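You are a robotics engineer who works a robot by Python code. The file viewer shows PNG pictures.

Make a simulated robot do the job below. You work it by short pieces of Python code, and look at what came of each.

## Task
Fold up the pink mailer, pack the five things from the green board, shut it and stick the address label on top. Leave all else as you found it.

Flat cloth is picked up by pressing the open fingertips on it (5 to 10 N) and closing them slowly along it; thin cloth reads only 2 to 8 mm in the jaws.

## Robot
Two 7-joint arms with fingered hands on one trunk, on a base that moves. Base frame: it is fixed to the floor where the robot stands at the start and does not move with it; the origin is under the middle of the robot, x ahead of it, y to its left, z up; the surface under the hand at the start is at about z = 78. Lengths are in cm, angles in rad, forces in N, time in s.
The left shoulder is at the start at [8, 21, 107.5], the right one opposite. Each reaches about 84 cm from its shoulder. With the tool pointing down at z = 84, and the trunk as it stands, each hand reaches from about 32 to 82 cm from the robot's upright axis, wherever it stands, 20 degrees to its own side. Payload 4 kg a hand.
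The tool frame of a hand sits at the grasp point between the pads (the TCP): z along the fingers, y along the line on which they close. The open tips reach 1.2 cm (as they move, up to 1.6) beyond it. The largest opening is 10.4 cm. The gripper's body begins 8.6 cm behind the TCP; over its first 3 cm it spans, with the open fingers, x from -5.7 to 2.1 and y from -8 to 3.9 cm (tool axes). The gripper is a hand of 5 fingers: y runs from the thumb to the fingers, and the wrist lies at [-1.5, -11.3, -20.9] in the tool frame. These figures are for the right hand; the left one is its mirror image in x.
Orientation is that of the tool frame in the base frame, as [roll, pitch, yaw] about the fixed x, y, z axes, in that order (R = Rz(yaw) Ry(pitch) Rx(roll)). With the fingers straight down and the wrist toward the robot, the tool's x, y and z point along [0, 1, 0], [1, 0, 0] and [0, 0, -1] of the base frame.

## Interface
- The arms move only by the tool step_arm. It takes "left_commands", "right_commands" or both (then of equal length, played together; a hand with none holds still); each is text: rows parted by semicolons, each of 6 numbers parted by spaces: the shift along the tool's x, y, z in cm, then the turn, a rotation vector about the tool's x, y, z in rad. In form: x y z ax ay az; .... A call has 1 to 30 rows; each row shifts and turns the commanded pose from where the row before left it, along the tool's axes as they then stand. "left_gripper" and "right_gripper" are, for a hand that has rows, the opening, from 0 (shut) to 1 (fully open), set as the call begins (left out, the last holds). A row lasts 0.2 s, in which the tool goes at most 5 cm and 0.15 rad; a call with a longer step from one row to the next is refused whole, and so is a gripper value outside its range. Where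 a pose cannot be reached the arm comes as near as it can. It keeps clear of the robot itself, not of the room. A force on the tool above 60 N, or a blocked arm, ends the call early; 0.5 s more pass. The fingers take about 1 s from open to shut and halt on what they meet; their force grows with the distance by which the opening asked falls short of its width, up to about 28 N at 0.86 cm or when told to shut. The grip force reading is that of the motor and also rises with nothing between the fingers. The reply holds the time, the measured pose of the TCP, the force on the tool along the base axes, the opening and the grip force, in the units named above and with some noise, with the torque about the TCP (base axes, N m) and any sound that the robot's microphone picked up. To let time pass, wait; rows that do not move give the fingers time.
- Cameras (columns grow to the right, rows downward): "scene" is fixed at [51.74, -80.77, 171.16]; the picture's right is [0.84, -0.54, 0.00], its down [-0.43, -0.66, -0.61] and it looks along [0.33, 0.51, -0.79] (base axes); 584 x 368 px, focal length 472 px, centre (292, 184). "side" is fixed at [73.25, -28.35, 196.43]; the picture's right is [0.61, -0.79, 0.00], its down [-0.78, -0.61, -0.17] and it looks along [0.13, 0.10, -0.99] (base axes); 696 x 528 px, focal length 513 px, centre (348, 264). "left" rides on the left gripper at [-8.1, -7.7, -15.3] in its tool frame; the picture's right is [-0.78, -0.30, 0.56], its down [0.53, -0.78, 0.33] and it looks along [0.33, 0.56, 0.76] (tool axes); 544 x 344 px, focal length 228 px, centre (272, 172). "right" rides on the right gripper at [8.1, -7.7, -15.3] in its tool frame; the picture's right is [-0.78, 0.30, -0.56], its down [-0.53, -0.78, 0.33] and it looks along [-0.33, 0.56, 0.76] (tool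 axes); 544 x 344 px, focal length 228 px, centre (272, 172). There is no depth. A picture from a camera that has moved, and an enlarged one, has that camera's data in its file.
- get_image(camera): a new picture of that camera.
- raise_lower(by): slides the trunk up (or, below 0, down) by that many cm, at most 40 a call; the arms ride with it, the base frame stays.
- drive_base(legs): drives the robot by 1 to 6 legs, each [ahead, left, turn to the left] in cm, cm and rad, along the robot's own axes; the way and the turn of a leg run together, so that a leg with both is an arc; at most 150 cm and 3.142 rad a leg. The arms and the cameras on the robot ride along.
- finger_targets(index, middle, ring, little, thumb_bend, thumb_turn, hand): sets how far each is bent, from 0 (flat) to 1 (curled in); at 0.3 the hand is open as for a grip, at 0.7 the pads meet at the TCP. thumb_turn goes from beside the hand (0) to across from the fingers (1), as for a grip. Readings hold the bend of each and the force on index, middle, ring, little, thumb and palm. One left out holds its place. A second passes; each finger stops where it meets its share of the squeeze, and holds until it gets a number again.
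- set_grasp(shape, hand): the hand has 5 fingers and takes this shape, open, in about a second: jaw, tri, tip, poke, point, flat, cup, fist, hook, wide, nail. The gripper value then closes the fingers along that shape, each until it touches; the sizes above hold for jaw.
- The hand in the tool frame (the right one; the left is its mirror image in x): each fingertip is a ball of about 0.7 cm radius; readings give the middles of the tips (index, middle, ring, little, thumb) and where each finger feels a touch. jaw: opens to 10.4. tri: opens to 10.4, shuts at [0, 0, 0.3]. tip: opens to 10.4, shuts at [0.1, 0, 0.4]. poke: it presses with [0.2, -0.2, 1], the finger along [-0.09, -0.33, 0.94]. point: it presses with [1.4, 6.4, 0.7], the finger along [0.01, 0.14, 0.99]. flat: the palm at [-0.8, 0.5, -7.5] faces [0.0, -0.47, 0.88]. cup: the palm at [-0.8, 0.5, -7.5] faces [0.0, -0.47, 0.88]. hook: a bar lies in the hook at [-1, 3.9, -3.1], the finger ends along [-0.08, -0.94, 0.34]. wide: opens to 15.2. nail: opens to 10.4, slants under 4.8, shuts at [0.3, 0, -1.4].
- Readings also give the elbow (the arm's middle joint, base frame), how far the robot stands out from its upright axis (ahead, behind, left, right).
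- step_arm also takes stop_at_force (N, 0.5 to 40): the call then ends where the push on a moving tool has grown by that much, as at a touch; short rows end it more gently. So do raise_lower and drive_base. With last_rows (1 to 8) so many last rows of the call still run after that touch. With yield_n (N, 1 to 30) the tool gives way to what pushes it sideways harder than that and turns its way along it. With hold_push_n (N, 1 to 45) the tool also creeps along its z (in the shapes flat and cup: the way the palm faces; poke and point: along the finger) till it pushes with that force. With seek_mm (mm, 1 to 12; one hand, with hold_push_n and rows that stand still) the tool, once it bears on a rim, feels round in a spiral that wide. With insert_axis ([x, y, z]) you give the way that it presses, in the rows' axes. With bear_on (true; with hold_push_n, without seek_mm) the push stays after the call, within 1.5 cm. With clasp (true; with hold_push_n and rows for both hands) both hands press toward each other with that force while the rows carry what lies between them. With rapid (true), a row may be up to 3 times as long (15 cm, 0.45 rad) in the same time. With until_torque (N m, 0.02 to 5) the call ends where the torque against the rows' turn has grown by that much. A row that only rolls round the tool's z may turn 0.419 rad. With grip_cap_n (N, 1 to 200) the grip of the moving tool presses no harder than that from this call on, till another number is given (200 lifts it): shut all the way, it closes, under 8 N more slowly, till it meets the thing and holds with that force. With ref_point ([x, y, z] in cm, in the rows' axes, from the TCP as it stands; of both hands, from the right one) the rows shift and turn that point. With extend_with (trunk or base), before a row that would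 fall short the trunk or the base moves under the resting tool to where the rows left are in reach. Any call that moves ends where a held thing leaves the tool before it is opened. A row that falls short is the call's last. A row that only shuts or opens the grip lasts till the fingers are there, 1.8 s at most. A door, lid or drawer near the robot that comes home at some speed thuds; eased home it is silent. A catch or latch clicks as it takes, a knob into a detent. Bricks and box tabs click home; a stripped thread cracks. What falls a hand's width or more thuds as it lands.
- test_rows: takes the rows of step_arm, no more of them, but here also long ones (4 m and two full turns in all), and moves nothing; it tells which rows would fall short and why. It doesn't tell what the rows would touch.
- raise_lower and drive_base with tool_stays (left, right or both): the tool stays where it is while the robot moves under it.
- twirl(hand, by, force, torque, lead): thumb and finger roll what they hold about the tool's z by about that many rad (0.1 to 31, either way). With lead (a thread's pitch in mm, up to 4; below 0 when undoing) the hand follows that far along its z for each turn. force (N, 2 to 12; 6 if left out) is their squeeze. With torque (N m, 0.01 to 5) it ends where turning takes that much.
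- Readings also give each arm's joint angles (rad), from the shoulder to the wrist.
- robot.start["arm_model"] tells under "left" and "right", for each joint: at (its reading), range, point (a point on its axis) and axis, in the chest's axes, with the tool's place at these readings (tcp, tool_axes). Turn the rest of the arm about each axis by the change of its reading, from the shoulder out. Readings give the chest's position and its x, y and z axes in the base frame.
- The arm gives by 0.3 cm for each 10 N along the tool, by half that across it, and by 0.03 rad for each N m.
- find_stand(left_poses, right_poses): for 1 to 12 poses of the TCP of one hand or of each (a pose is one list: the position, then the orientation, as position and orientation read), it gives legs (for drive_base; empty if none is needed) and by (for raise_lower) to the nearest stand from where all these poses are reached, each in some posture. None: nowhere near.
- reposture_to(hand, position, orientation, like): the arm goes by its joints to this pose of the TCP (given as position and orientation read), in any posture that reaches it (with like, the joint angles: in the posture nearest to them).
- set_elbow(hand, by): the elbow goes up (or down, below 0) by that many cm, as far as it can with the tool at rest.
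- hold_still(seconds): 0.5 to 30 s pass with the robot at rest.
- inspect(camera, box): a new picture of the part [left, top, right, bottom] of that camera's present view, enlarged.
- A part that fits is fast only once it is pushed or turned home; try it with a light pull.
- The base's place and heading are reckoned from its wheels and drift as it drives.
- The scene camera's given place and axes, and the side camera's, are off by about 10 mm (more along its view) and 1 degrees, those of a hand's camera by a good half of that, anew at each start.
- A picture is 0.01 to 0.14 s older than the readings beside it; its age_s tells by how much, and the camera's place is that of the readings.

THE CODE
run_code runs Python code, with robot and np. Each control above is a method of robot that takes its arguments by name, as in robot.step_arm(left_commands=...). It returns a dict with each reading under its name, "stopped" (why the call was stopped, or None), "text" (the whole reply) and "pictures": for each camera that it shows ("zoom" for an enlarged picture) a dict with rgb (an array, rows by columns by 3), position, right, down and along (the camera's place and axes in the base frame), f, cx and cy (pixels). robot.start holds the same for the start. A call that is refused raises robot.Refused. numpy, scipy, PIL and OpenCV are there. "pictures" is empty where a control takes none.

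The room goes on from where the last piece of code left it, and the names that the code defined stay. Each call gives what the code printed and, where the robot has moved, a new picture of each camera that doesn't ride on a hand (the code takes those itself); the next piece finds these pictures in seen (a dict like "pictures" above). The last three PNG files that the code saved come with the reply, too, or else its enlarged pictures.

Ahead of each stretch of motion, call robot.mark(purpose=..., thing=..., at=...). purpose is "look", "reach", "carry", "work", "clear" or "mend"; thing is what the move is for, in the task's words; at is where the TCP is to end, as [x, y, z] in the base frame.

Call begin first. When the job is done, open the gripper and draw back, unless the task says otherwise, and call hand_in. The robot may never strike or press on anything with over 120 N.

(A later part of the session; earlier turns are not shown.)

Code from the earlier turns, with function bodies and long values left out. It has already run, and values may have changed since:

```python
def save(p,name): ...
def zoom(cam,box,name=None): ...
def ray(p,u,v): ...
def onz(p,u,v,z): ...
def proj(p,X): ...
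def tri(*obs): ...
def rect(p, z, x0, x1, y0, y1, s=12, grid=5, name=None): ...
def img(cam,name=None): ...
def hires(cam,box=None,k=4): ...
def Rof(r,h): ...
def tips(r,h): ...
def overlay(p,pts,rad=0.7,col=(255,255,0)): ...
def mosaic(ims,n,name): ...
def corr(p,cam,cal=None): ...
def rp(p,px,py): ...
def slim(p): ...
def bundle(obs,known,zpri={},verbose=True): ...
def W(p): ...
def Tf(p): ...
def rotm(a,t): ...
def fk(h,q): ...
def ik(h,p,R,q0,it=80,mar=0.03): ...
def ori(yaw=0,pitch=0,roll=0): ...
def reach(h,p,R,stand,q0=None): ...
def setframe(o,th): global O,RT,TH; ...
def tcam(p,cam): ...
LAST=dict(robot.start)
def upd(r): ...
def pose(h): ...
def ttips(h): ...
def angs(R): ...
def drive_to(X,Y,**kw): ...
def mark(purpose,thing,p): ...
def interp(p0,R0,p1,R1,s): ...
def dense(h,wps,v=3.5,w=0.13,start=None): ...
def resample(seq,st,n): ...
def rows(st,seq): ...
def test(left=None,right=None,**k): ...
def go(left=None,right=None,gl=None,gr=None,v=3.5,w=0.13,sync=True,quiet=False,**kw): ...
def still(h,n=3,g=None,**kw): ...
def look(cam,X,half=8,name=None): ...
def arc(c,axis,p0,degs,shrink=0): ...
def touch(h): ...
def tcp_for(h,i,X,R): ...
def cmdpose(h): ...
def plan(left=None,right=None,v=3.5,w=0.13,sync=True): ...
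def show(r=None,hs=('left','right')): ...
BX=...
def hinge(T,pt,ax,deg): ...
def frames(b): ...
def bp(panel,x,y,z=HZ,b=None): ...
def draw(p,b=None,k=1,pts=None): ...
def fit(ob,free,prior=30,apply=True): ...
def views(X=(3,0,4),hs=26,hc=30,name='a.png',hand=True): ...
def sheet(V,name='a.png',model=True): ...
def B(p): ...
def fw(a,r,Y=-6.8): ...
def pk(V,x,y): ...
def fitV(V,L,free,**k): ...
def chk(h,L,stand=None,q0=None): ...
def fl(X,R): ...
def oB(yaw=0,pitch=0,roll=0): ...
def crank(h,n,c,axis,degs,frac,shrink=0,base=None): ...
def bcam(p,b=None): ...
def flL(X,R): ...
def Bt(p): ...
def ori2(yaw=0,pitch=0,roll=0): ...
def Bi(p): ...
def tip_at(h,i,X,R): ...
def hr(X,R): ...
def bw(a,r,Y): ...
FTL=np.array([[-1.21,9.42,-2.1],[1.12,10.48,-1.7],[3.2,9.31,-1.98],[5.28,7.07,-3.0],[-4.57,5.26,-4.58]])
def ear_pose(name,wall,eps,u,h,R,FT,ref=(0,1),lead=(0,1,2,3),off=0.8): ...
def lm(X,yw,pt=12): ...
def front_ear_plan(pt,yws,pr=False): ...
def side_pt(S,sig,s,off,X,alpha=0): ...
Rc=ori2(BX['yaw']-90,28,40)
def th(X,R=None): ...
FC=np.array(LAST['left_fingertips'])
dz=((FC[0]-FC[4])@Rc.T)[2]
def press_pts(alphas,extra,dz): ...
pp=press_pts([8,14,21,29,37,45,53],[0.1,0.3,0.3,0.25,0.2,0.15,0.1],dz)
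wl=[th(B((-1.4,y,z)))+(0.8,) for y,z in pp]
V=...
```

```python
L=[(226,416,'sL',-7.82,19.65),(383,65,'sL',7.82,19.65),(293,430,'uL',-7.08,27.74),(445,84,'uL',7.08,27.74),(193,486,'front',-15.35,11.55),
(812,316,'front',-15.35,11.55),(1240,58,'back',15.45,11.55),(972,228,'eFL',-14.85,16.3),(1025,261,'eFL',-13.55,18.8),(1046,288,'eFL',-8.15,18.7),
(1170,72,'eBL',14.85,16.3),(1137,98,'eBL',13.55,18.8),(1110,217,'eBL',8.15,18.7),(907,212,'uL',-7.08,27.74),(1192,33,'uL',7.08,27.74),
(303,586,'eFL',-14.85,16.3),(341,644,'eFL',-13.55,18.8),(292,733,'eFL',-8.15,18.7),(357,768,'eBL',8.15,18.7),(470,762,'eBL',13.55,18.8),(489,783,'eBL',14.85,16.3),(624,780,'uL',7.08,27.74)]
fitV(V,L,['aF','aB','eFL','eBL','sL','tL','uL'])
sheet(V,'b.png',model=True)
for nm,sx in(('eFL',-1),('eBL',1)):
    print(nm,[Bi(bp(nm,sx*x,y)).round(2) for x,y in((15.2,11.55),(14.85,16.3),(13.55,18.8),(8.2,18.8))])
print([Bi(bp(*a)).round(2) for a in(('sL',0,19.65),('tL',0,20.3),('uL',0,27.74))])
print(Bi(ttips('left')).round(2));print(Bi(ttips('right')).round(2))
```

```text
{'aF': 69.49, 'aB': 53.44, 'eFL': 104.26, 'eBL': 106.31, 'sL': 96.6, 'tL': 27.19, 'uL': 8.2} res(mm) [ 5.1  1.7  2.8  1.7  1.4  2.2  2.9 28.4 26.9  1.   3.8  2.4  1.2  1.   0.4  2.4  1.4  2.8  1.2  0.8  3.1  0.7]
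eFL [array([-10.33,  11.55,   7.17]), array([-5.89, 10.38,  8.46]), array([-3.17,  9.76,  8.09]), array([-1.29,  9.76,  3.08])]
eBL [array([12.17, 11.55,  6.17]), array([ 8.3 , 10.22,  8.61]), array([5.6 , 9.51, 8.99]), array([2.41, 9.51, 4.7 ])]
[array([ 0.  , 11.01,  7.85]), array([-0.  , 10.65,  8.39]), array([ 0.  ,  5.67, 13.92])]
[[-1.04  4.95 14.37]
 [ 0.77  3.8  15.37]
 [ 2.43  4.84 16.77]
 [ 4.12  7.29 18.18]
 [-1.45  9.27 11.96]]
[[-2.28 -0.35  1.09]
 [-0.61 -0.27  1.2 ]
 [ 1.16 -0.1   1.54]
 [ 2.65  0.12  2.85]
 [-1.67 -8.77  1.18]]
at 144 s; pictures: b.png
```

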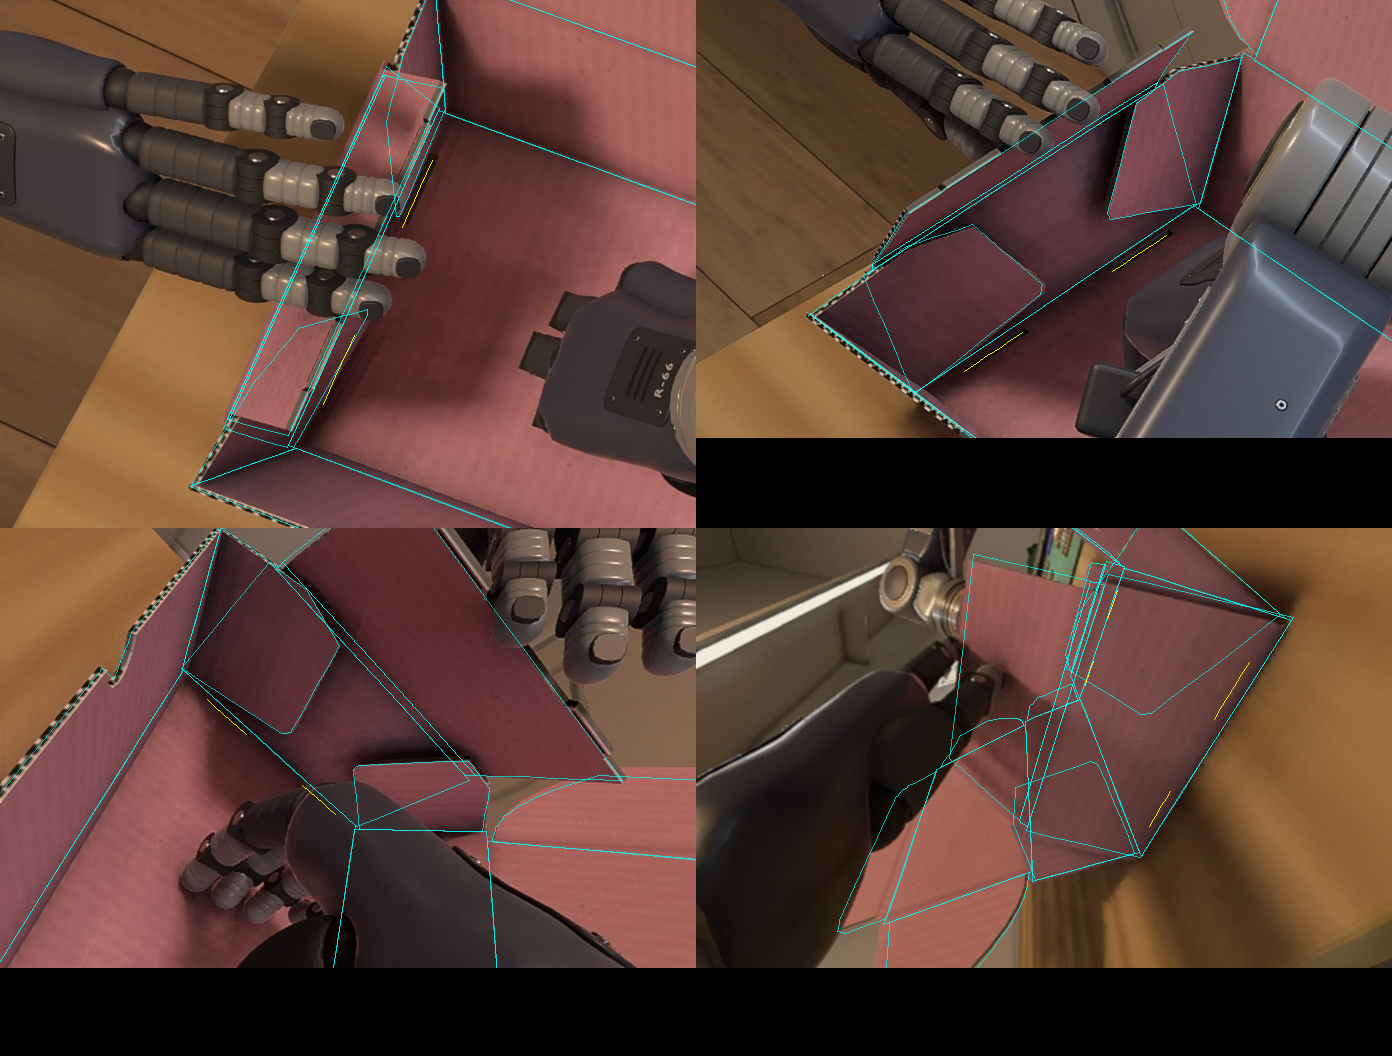

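```python
def WT(w):  # right-hand tips for jaw/wide at opening w
    a=np.array([[0.6,5.9,0.3],[-1.1,5.9,0.4],[-2.8,6,0],[-4.3,5.7,-1.9],[0,-6,0.2]]);b=np.array([[0.6,0.7,0.4],[-1.1,0.7,0.4],[-2.7,0.8,0],[-4.2,1,-1.2],[0,-0.8,0.3]])
    return b+(a-b)*w/10.4
def rp(X,yw,pt,rl,w,i=0):
    R=ori2(BX['yaw']+yw,pt,rl);T_=WT(w);p=B(X)-R@T_[i];return p,R,Bi(p+T_@R.T)
for yw,pt,rl in((0,48,0),(15,48,0),(30,48,0),(15,48,20),(30,48,20),(30,48,35),(45,48,35)):
    p,R,T_=rp((-4.3,6.3,14.6),yw,pt,rl,9.5);chk('right',[(str((yw,pt,rl)),p,R)]);print(T_.round(1).tolist())
def lp(X,yw,pt,rl,i=0,FT=FTL):
    R=ori2(BX['yaw']+yw,pt,rl);p=B(X)-R@FT[i];return p,R,Bi(p+FT@R.T)
for yw,pt,rl in((-70,28,0),(-70,28,20),(-60,28,20),(-70,20,20),(-60,20,10),(-80,28,30)):
    for X in((14,9.5,5.3),(9.5,9.5,5.5)):
        p,R,T_=lp(X,yw,pt,rl);chk('left',[(str((yw,pt,rl)),p,R)])
    print(T_.round(1).tolist())
```

```text
right (0, 48, 0) err 0.0 margin 0.83 elb [-48. -14.  11.] wr [-31.  10.  16.] [ 0.56 -0.32 -1.58  1.69 -1.69 -0.93  1.36]
[[-4.3, 6.3, 14.6], [-4.2, 4.6, 14.5], [-4.5, 2.9, 14.9], [-6.0, 1.4, 15.9], [-11.7, 5.7, 6.5]]
right (15, 48, 0) err 0.0 margin 0.35 elb [-57.  -6.  19.] wr [-29.   3.  16.] [ 0.64 -0.8  -1.04  1.86 -0.51  0.06 -0.16]
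[[-4.3, 6.3, 14.6], [-3.8, 4.7, 14.5], [-3.6, 3.0, 14.9], [-4.7, 1.1, 15.9], [-11.3, 3.8, 6.5]]
right (30, 48, 0) err 0.0 margin 0.62 elb [-51. -18.  12.] wr [-25.  -3.  16.] [ 0.11 -0.38 -0.69  1.94  0.15 -0.18 -0.39]
[[-4.3, 6.3, 14.6], [-3.4, 4.9, 14.5], [-2.7, 3.3, 14.9], [-3.3, 1.2, 15.9], [-10.4, 2.1, 6.5]]
right (15, 48, 20) err 0.0 margin 0.42 elb [-57.  -8.  18.] wr [-29.   3.  15.] [ 0.59 -0.73 -1.02  1.85 -0.12  0.05 -0.14]
[[-4.3, 6.3, 14.6], [-3.8, 4.8, 14.0], [-3.6, 3.1, 13.7], [-4.6, 1.0, 14.2], [-12.1, 6.5, 6.8]]
right (30, 48, 20) err 0.0 margin 0.65 elb [-51. -18.  12.] wr [-25.  -3.  15.] [ 0.06 -0.37 -0.64  1.92  0.4  -0.16 -0.27]
[[-4.3, 6.3, 14.6], [-3.5, 5.0, 14.0], [-2.8, 3.4, 13.7], [-3.2, 1.1, 14.2], [-11.8, 4.5, 6.8]]
right (30, 48, 35) err 0.0 margin 0.67 elb [-51. -19.  12.] wr [-25.  -3.  15.] [ 0.02 -0.36 -0.6   1.9   0.59 -0.15 -0.18]
[[-4.3, 6.3, 14.6], [-3.6, 5.2, 13.6], [-3.0, 3.7, 12.9], [-3.4, 1.3, 12.9], [-12.8, 6.2, 7.6]]
right (45, 48, 35) err 0.0 margin 0.70 elb [-47. -20.  11.] wr [-20.  -8.  15.] [-0.22 -0.23 -0.2   1.86  1.25 -0.52 -0.69]
[[-4.3, 6.3, 14.6], [-3.3, 5.4, 13.6], [-2.3, 4.1, 12.9], [-2.1, 1.7, 12.9], [-12.5, 4.0, 7.6]]
left (-70, 28, 0) err 0.0 margin 0.62 elb [-23.  37.  17.] wr [ 5. 44. 12.] [ 0.65  0.78 -0.65  0.65  1.62 -1.34 -1.71]
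left (-70, 28, 0) err 0.0 margin 0.68 elb [-29.  38.  15.] wr [ 1. 44. 12.] [ 0.87  0.66 -0.84  0.93  1.63 -1.33 -1.62]
[[9.5, 9.5, 5.5], [12.1, 9.2, 5.6], [13.6, 11.0, 5.3], [14.7, 14.1, 5.2], [4.7, 12.9, 5.7]]
left (-70, 28, 20) err 0.0 margin 0.80 elb [-26.  37.  15.] wr [ 3. 43. 13.] [ 0.72  0.68 -0.65  0.84  1.58 -1.21 -1.95]
left (-70, 28, 20) err 0.0 margin 0.79 elb [-31.  37.  13.] wr [-1. 43. 13.] [ 0.92  0.56 -0.81  1.08  1.56 -1.22 -1.88]
[[9.5, 9.5, 5.5], [11.9, 9.2, 6.4], [13.4, 11.0, 6.9], [14.5, 14.0, 7.4], [4.8, 12.9, 4.6]]
left (-60, 28, 20) err 0.0 margin 0.97 elb [-31.  36.  13.] wr [-1. 41. 13.] [ 0.87  0.53 -0.77  1.1   1.5  -1.04 -1.78]
left (-60, 28, 20) err 0.0 margin 0.83 elb [-35.  34.  11.] wr [-6. 41. 13.] [ 1.04  0.39 -0.83  1.29  1.4  -1.11 -1.75]
[[9.5, 9.5, 5.5], [11.9, 9.6, 6.4], [13.1, 11.6, 6.9], [13.6, 14.8, 7.4], [4.3, 12.1, 4.6]]
left (-70, 20, 20) err 0.0 margin 0.90 elb [-27.  39.  16.] wr [ 2. 42. 16.] [ 0.84  0.7  -0.87  1.03  1.5  -1.11 -1.74]
left (-70, 20, 20) err 0.0 margin 0.84 elb [-32.  39.  14.] wr [-2. 41. 16.] [ 1.03  0.58 -0.98  1.24  1.44 -1.15 -1.68]
[[9.5, 9.5, 5.5], [11.9, 9.2, 6.3], [13.4, 11.0, 6.9], [14.4, 13.9, 7.8], [4.6, 12.8, 5.2]]
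left (-60, 20, 10) err 0.0 margin 0.93 elb [-30.  39.  15.] wr [ 0. 40. 16.] [ 0.94  0.64 -0.97  1.16  1.42 -1.05 -1.42]
left (-60, 20, 10) err 0.0 margin 0.75 elb [-34.  37.  13.] wr [-4. 40. 16.] [ 1.12  0.51 -1.04  1.36  1.33 -1.12 -1.38]
[[9.5, 9.5, 5.5], [12.1, 9.7, 5.9], [13.3, 11.7, 6.1], [13.8, 14.9, 6.7], [4.1, 11.9, 5.8]]
left (-80, 28, 30) err 0.0 margin 0.56 elb [-22.  36.  17.] wr [ 6. 45. 13.] [ 0.59  0.8  -0.5   0.6   1.59 -1.33 -2.29]
left (-80, 28, 30) err 0.0 margin 0.69 elb [-27.  37.  15.] wr [ 2. 44. 13.] [ 0.79  0.66 -0.7   0.89  1.62 -1.32 -2.18]
[[9.5, 9.5, 5.5], [11.6, 8.7, 6.8], [13.3, 10.2, 7.6], [14.8, 13.0, 8.5], [5.7, 13.7, 4.0]]
at 144 s; pictures: none, as the robot has not moved
```

```python
P1=(B((-2.5,-4.5,9.0)),ori2(BX['yaw']+78,10,0))
P2=rp((-5.0,2.0,17.0),45,38,8,9.5)[:2]
P3=rp((-4.3,6.25,16.8),30,48,12,9.5)[:2]
P4=rp((-4.3,6.25,14.7),30,48,12,9.5)[:2]
path=dense('right',[P1,P2,P3,P4],start=cmdpose('right'))
LT=ttips('left')
for p,R in path:
    T_=p+WT(9.5)@R.T
    print(Bi(T_)[[0,2,4]].round(1).tolist(),'dmin %.1f'%np.min(np.linalg.norm(T_[:,None]-LT[None],axis=2)))
test(right=[P1,P2,P3,P4])
```

```text
[[-2.1, 1.0, 3.6], [1.3, 0.9, 3.9], [-2.1, -10.0, 3.0]] dmin 10.4
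[[-2.0, 1.0, 6.6], [1.3, 0.6, 7.0], [-2.9, -9.9, 5.4]] dmin 7.9
[[-2.0, 0.9, 9.6], [1.4, 0.3, 10.0], [-3.6, -9.8, 7.8]] dmin 6.0
[[-2.3, 1.3, 10.7], [0.9, 0.3, 11.0], [-4.8, -9.1, 8.1]] dmin 5.3
[[-2.7, 1.5, 11.8], [0.5, 0.3, 12.1], [-6.0, -8.4, 8.4]] dmin 4.6
[[-3.1, 1.7, 12.9], [-0.0, 0.2, 13.1], [-7.2, -7.6, 8.8]] dmin 4.1
[[-3.5, 1.9, 13.9], [-0.6, 0.1, 14.1], [-8.3, -6.8, 9.1]] dmin 4.0
[[-4.0, 2.0, 15.0], [-1.2, -0.1, 15.1], [-9.4, -5.9, 9.5]] dmin 4.2
[[-4.5, 2.0, 16.0], [-1.9, -0.3, 16.0], [-10.4, -4.9, 9.9]] dmin 4.7
[[-5.0, 2.0, 17.0], [-2.7, -0.5, 16.8], [-11.4, -3.9, 10.3]] dmin 5.4
[[-4.7, 3.4, 17.0], [-2.6, 0.8, 16.7], [-11.4, -1.5, 9.7]] dmin 4.4
[[-4.5, 4.9, 16.9], [-2.7, 2.0, 16.6], [-11.4, 1.0, 9.2]] dmin 3.5
[[-4.3, 6.3, 16.8], [-2.8, 3.2, 16.4], [-11.3, 3.5, 8.7]] dmin 3.1
[[-4.3, 6.2, 14.7], [-2.8, 3.2, 14.3], [-11.3, 3.5, 6.6]] dmin 2.4
every row is in reach
right fingertips at the last pose, as now bent (base frame): [[58.7, 18.2, 91.3], [60.0, 17.0, 91.1], [61.1, 15.8, 91.0], [61.8, 14.0, 91.6], [54.1, 14.6, 85.2]]
at 144 s; pictures: scene, side
```

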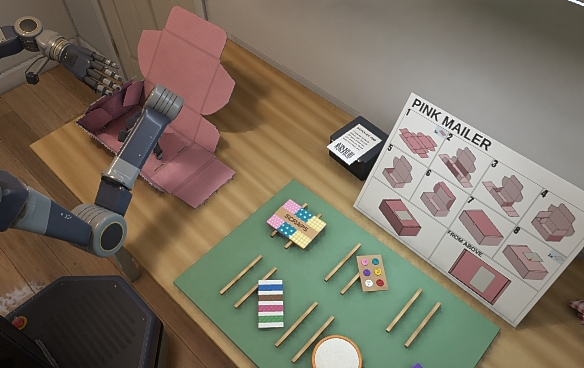

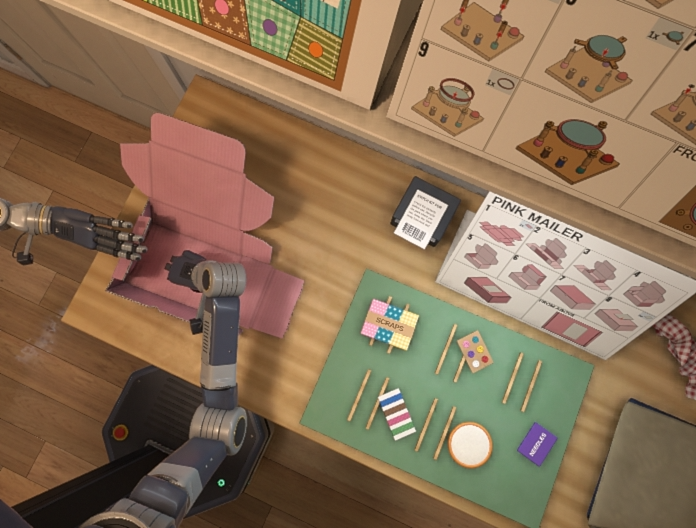

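```python
mark('reach','pink mailer: left inner wall and front wall',P4[0])
r=go(right=[P1,P2,P3],gr=0.66)
print(Bi(ttips('right')).round(2))
V={'side':look('side',B((-2,7,9)),14),'scene':look('scene',B((-2,7,9)),15),'right':look('right',B((-3,6,10)),14),'left':look('left',B((-3,8,10)),18)}
sheet(V,'b.png',model=True)
```

```text
right t=147.1 [-7.3  11.67 12.58] ypr [20.8 46.6 17.8] F [-0.4  0.4  0.3] w 9.92 ff [0.1, 0.1, 0.0, 0.0, 0.1, 0.0] elb [-51. -18.  12.] touch None
[[ -4.32   6.01  16.45]
 [ -3.32   4.53  16.18]
 [ -2.76   3.05  16.24]
 [ -3.14   0.8   17.03]
 [-11.52   3.16   8.17]]
at 147 s; pictures: scene, side, b.png
```

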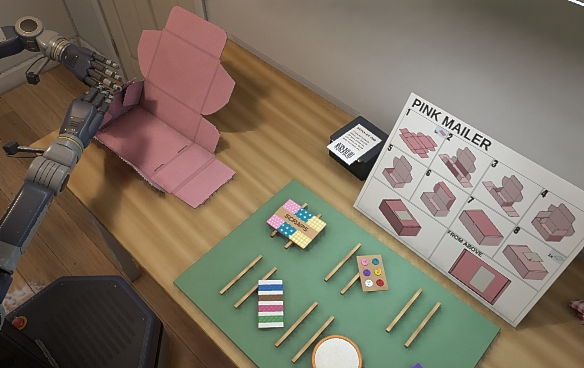

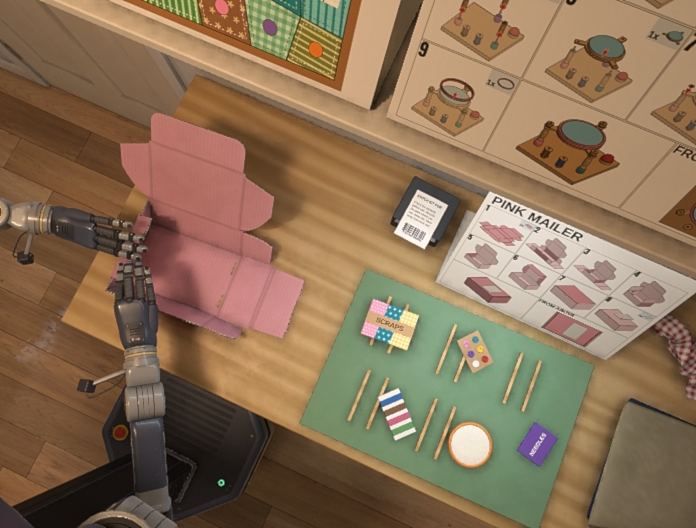

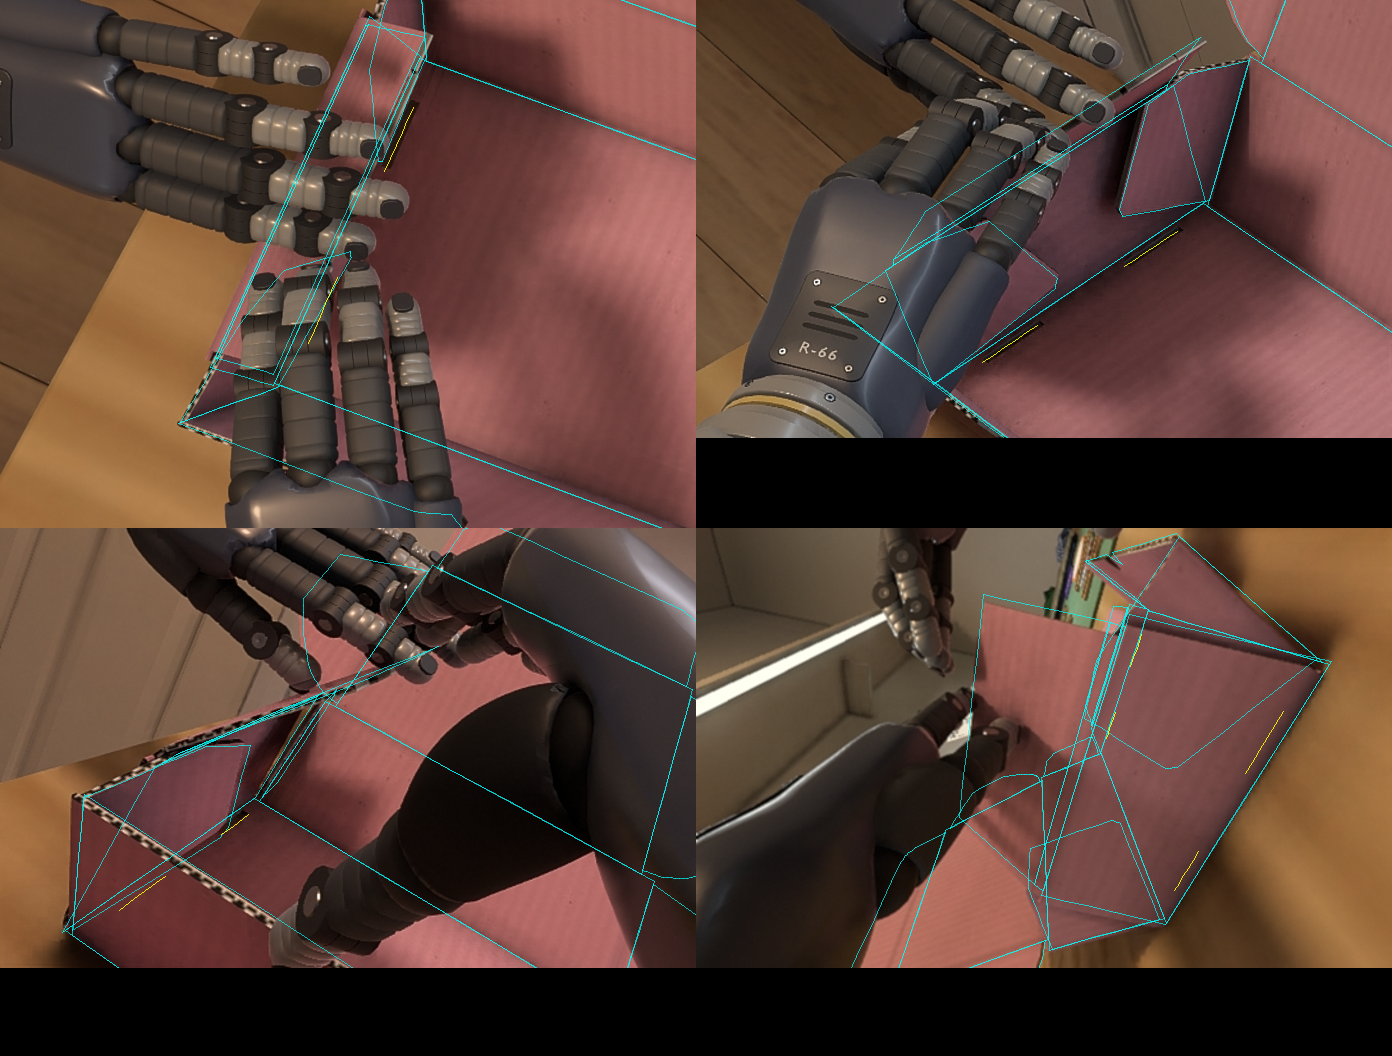

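```python
R=pose('right')[1]
r=go(right=[tip_at('right',0,B((-4.3,6.1,14.0)),R)],v=0.5,stop_at_force=2.5)
show(hs=['left']);print(Bi(ttips('right')).round(2)); print([None if t is None else Bi(t).round(2) for t in touch('right')] if touch('right') else None)
V={'side':look('side',B((-2,7,9)),14),'scene':look('scene',B((-2,7,9)),15),'right':look('right',B((-3,6,12)),9),'left':look('left',B((-3,8,10)),18)}
sheet(V,'b.png',model=True)
```

```text
right t=148.6 [-7.38 12.   10.24] ypr [20.6 46.6 17.8] F [ 0.7 -1.2  2. ] w 9.96 ff [0.0, 1.6, 0.0, 0.1, 0.0, 0.0] elb [-51. -19.  12.] touch [(1, array([-2.54, 13.42, 13.7 ]))]
left t=148.6 [ 4.08 20.57  9.38] ypr [-104.7   21.4   43.2] F [-1.5  1.2  4. ] w 3.52 ff [1.5, 0.0, 0.0, 0.0, 3.2, 0.1] elb [-34.  48.  21.] touch [(0, array([-0.8 , 13.64, 13.64])), (4, array([-0.75, 16.71, 10.81]))]
[[ -4.37   6.33  14.12]
 [ -3.2    4.98  14.  ]
 [ -2.82   3.37  13.9 ]
 [ -3.2    1.12  14.69]
 [-11.57   3.52   5.83]]
[None, array([-2.94,  5.6 , 13.7 ]), None, None, None]
at 149 s; pictures: scene, side, b.png
```

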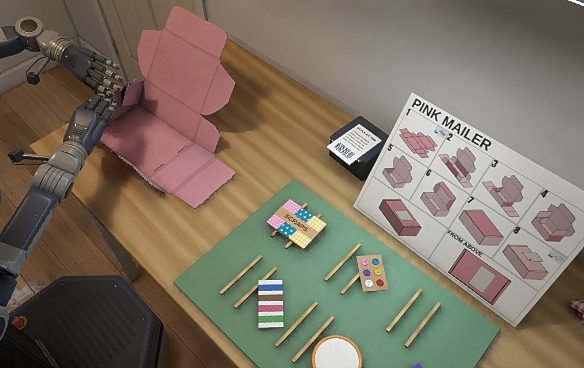

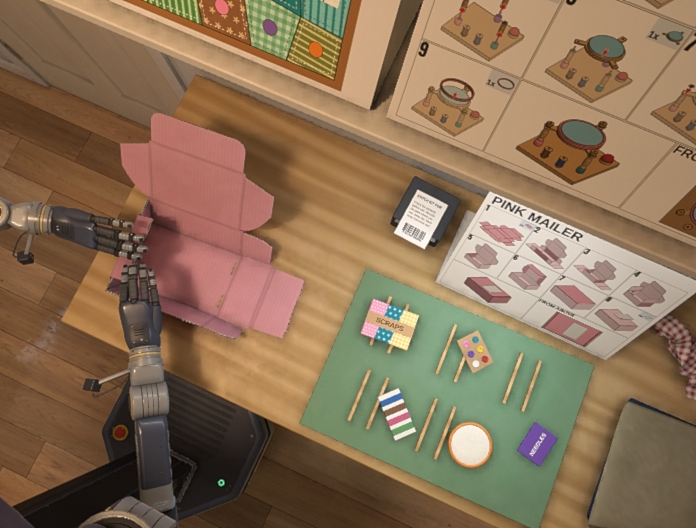

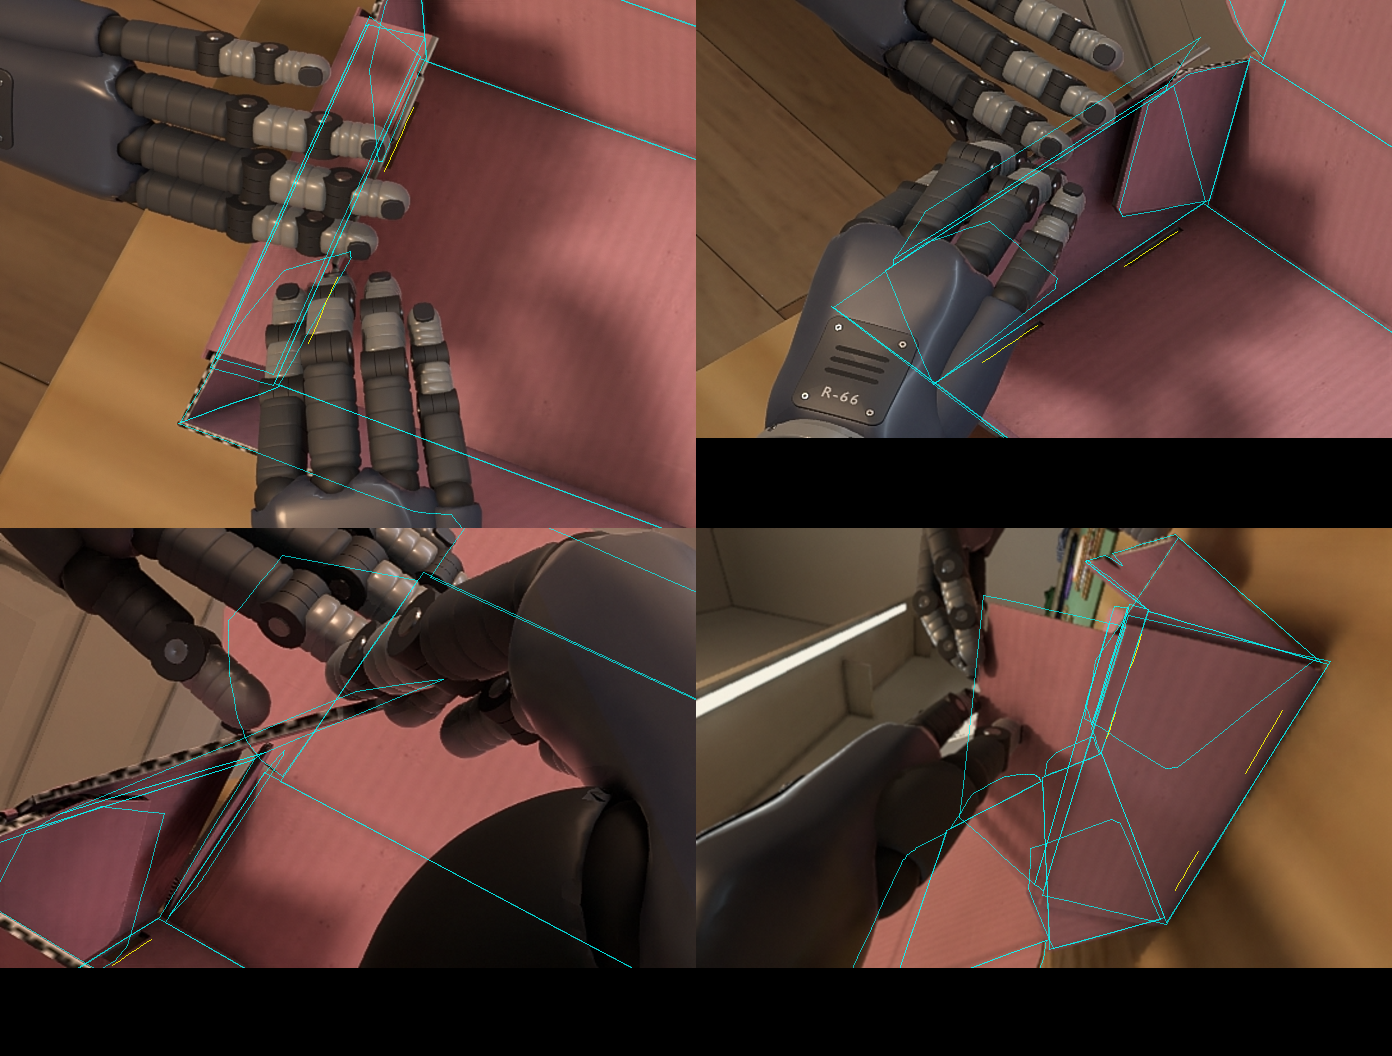

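```python
FN=np.array(LAST['left_fingertips'])
L1=lp((-0.3,8.5,16.0),-88,28,38,FT=FN)[:2]
L2=lp((3,15.5,12.5),-78,28,28,FT=FN)[:2]
L3=lp((8.5,16.2,6.0),-70,28,15,FT=FN)[:2]
L4=lp((13.5,15.5,5.0),-70,28,15,FT=FN)[:2]
mark('reach','pink mailer: back wall',L4[0])
r=go(left=[(*L1,2.2),L2,L3,L4])
r=upd(robot.finger_targets(hand='left',thumb_turn=0.0,thumb_bend=0.1));show(r)
print(LAST['left_fingertips'],LAST['left_bend'])
print(Bi(ttips('left')).round(2));print(Bi(ttips('right')).round(2))
V={'side':look('side',B((3,9,7)),16),'scene':look('scene',B((3,9,7)),18),'right':look('right',B((-3,8,9)),14),'left':look('left',B((5,12,6)),18)}
sheet(V,'b.png',model=True)
```

```text
STOPPED: stopped in row 3 (left hand): the held thing left the tool; the commanded pose is now the measured one
  > stopped in row 3 (left hand): the held thing left the tool; the commanded pose is now the measured one
left t=149.5 [ 4.27 22.64 10.29] ypr [-102.8   20.8   42.7] F [ 0.5  0.2 -0.2] w 3.65 ff [0.1, 0.0, 0.1, 0.0, 0.1, 0.1] elb [-35.  48.  21.] touch None
left t=151.6 [ 4.12 22.68 10.19] ypr [-103.    21.2   42.6] F [0.4 0.1 1. ] w 16.51 ff [0.0, 0.0, 0.0, 0.1, 0.0, 0.0] elb [-35.  48.  22.] touch None
right t=151.6 [-7.27 12.05 10.12] ypr [20.9 46.6 17.7] F [0.3 1.  2.5] w 10.37 ff [2.1, 0.7, 0.0, 0.0, 0.0, 0.0] elb [-51. -18.  12.] touch [(0, array([-3.8 , 13.63, 13.97])), (1, array([-2.58, 13.41, 13.9 ]))]
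[[-1.16, 9.61, -2.43], [1.11, 10.61, -1.87], [3.28, 9.71, -2.38], [5.48, 7.56, -3.55], [-10.82, -4.22, -8.7]] [0.0, 0.0, 0.0, 0.0, 0.12, 0.0]
[[-0.55  6.87 14.6 ]
 [ 1.26  5.76 16.01]
 [ 2.9   6.83 17.4 ]
 [ 4.53  9.31 18.82]
 [-7.8  21.88  7.81]]
[[ -4.15   6.45  14.28]
 [ -3.25   4.9   13.89]
 [ -2.71   3.44  13.78]
 [ -3.09   1.19  14.57]
 [-11.47   3.54   5.71]]
at 152 s; pictures: scene, side, b.png
```

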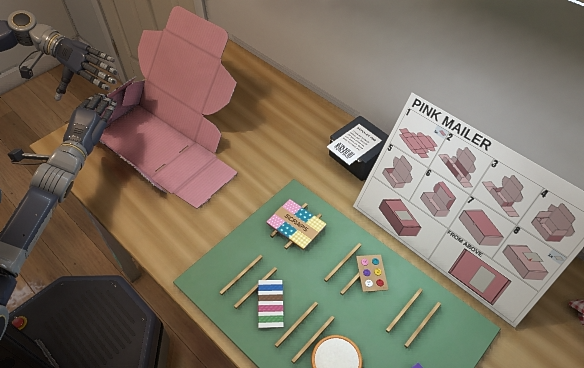

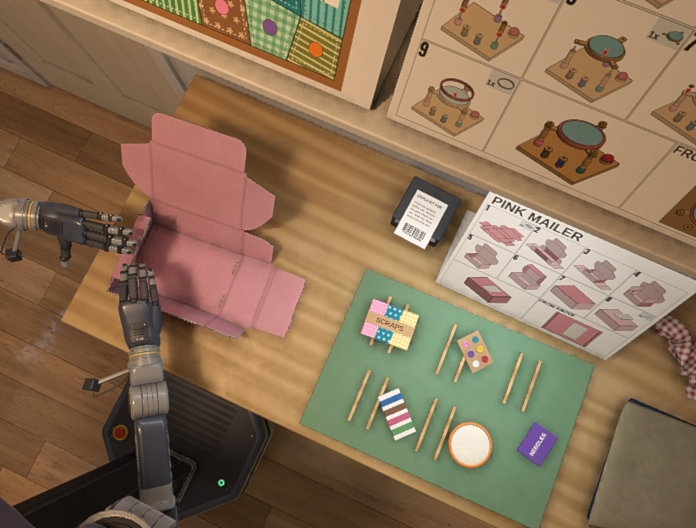

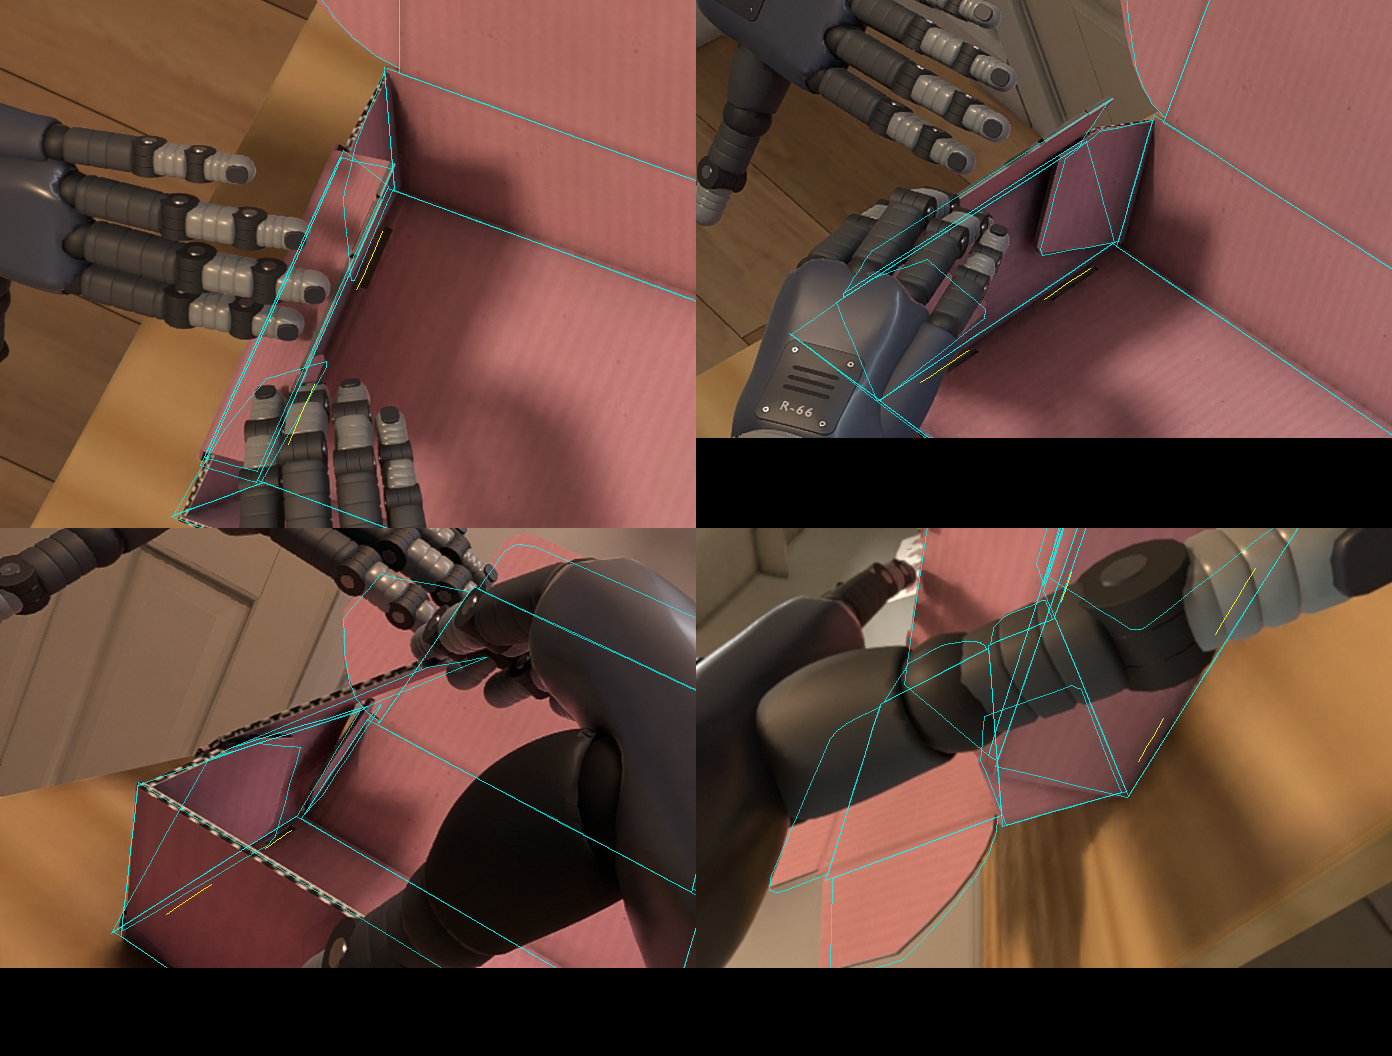

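```python
r=upd(robot.set_grasp(shape='flat',hand='left'))
FN=np.array(LAST['left_fingertips']);print(FN,LAST['left_bend'])
L1=lp((0.3,10.5,15.6),-86,28,36,FT=FN)[:2]
L2=lp((3,15.5,12.5),-78,28,28,FT=FN)[:2]
L3=lp((8.5,16.2,6.2),-70,28,15,FT=FN)[:2]
L4=lp((13.3,14.6,5.0),-70,28,15,FT=FN)[:2]
L5=lp((14.2,10.0,4.8),-70,28,15,FT=FN)[:2]
mark('reach','pink mailer: back wall',L5[0])
r=go(left=[L1,L2,L3,L4,(*L5,2.0)])
show(hs=['right'])
print(Bi(ttips('left')).round(2));print(Bi(ttips('right')).round(2))
V={'side':look('side',B((3,9,7)),16),'scene':look('scene',B((3,9,7)),18),'right':look('right',B((-3,8,9)),14),'left':look('left',B((5,12,6)),18)}
sheet(V,'b.png',model=True)
```

```text
[[-1.16  9.61 -2.43]
 [ 1.11 10.61 -1.87]
 [ 3.28  9.71 -2.38]
 [ 5.48  7.47 -3.61]
 [-4.43  5.57 -4.67]] [0.0, 0.0, 0.0, 0.01, 0.32, 0.05]
left t=155.3 [13.78 27.11 -1.24] ypr [-73.7  26.9  16.8] F [ 0.5  0.2 -0.3] w 0.0 ff [0.1, 0.0, 0.1, 0.0, 0.0, 0.0] elb [-25.  45.  21.] touch None
right t=155.3 [-7.26 11.94 10.14] ypr [20.6 46.5 18. ] F [ 0.3 -1.2  2.5] w 10.1 ff [9.5, 7.7, 0.1, 0.0, 0.1, 0.1] elb [-51. -18.  12.] touch [(0, array([-3.92, 13.64, 13.58])), (1, array([-2.31, 13.39, 13.5 ]))]
[[14.18 10.18  4.88]
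 [16.63  9.85  5.44]
 [18.25 11.53  6.03]
 [19.37 14.65  6.63]
 [ 9.9  13.54  4.28]]
[[ -4.28   6.2   13.9 ]
 [ -3.25   4.8   13.75]
 [ -2.69   3.31  13.78]
 [ -3.07   1.05  14.57]
 [-11.48   3.43   5.74]]
at 155 s; pictures: scene, side, b.png
```

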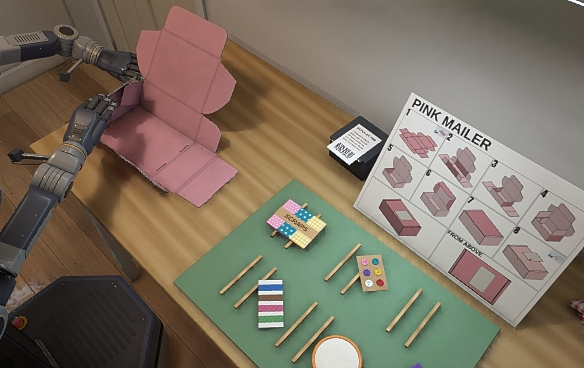

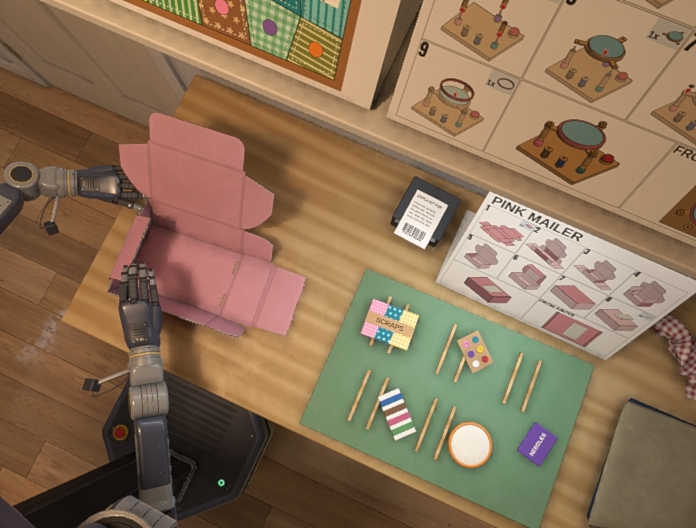

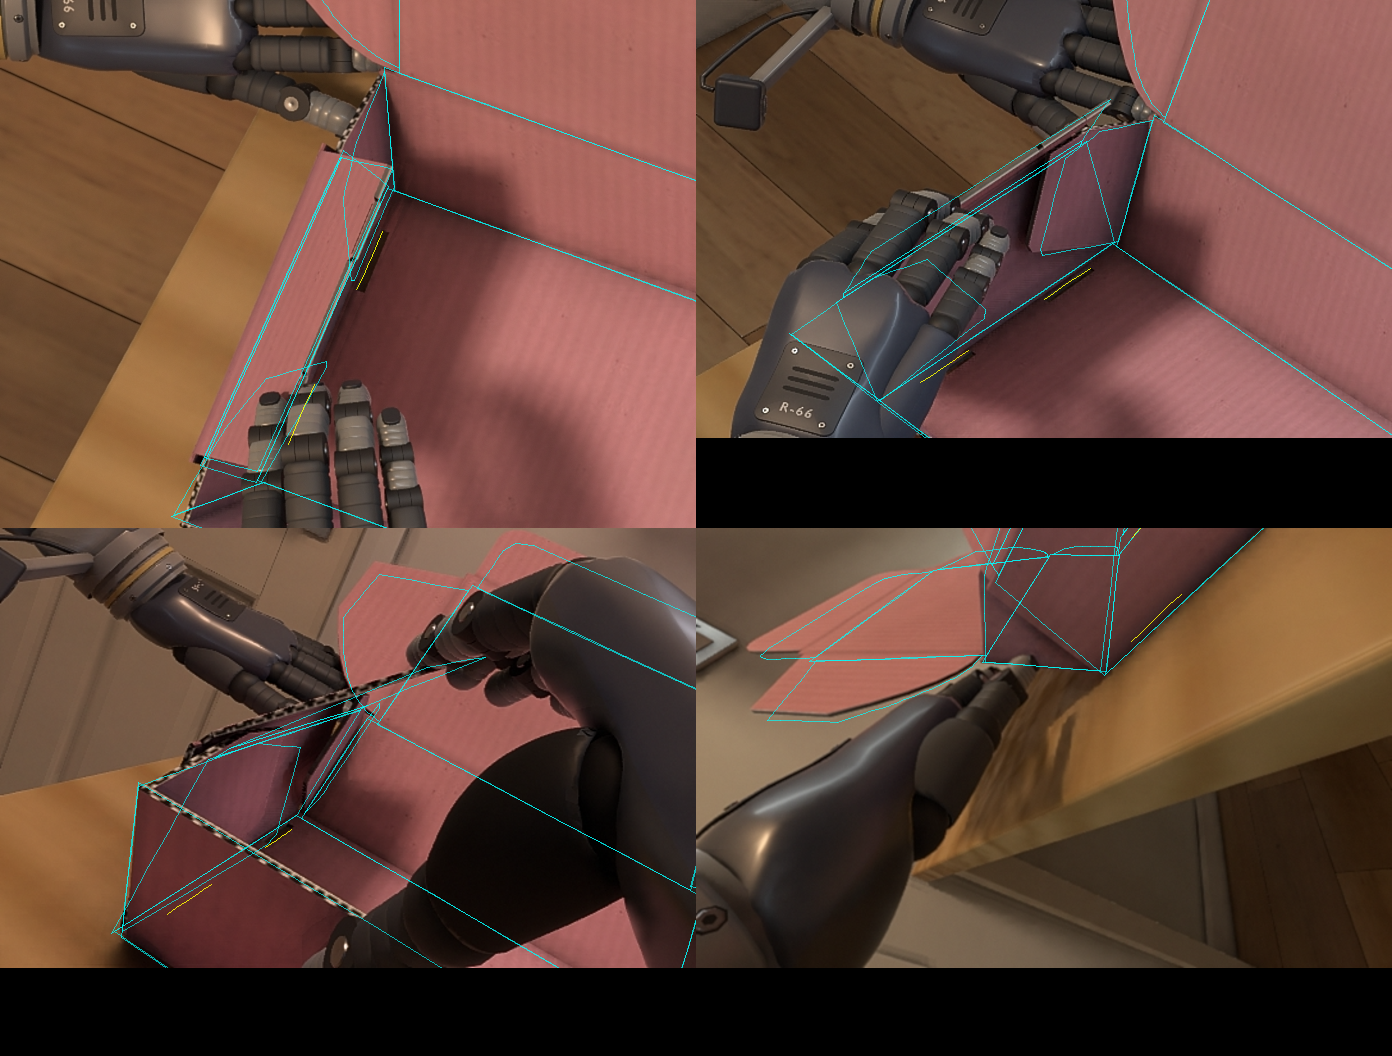

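```python
V={'side':look('side',B((0,-5,2)),26),'scene':look('scene',B((0,-5,2)),30)}
sheet(V,'b.png',model=True);sheet(V,'a.png',model=False)
```

```text
at 155 s; pictures: b.png, a.png
```

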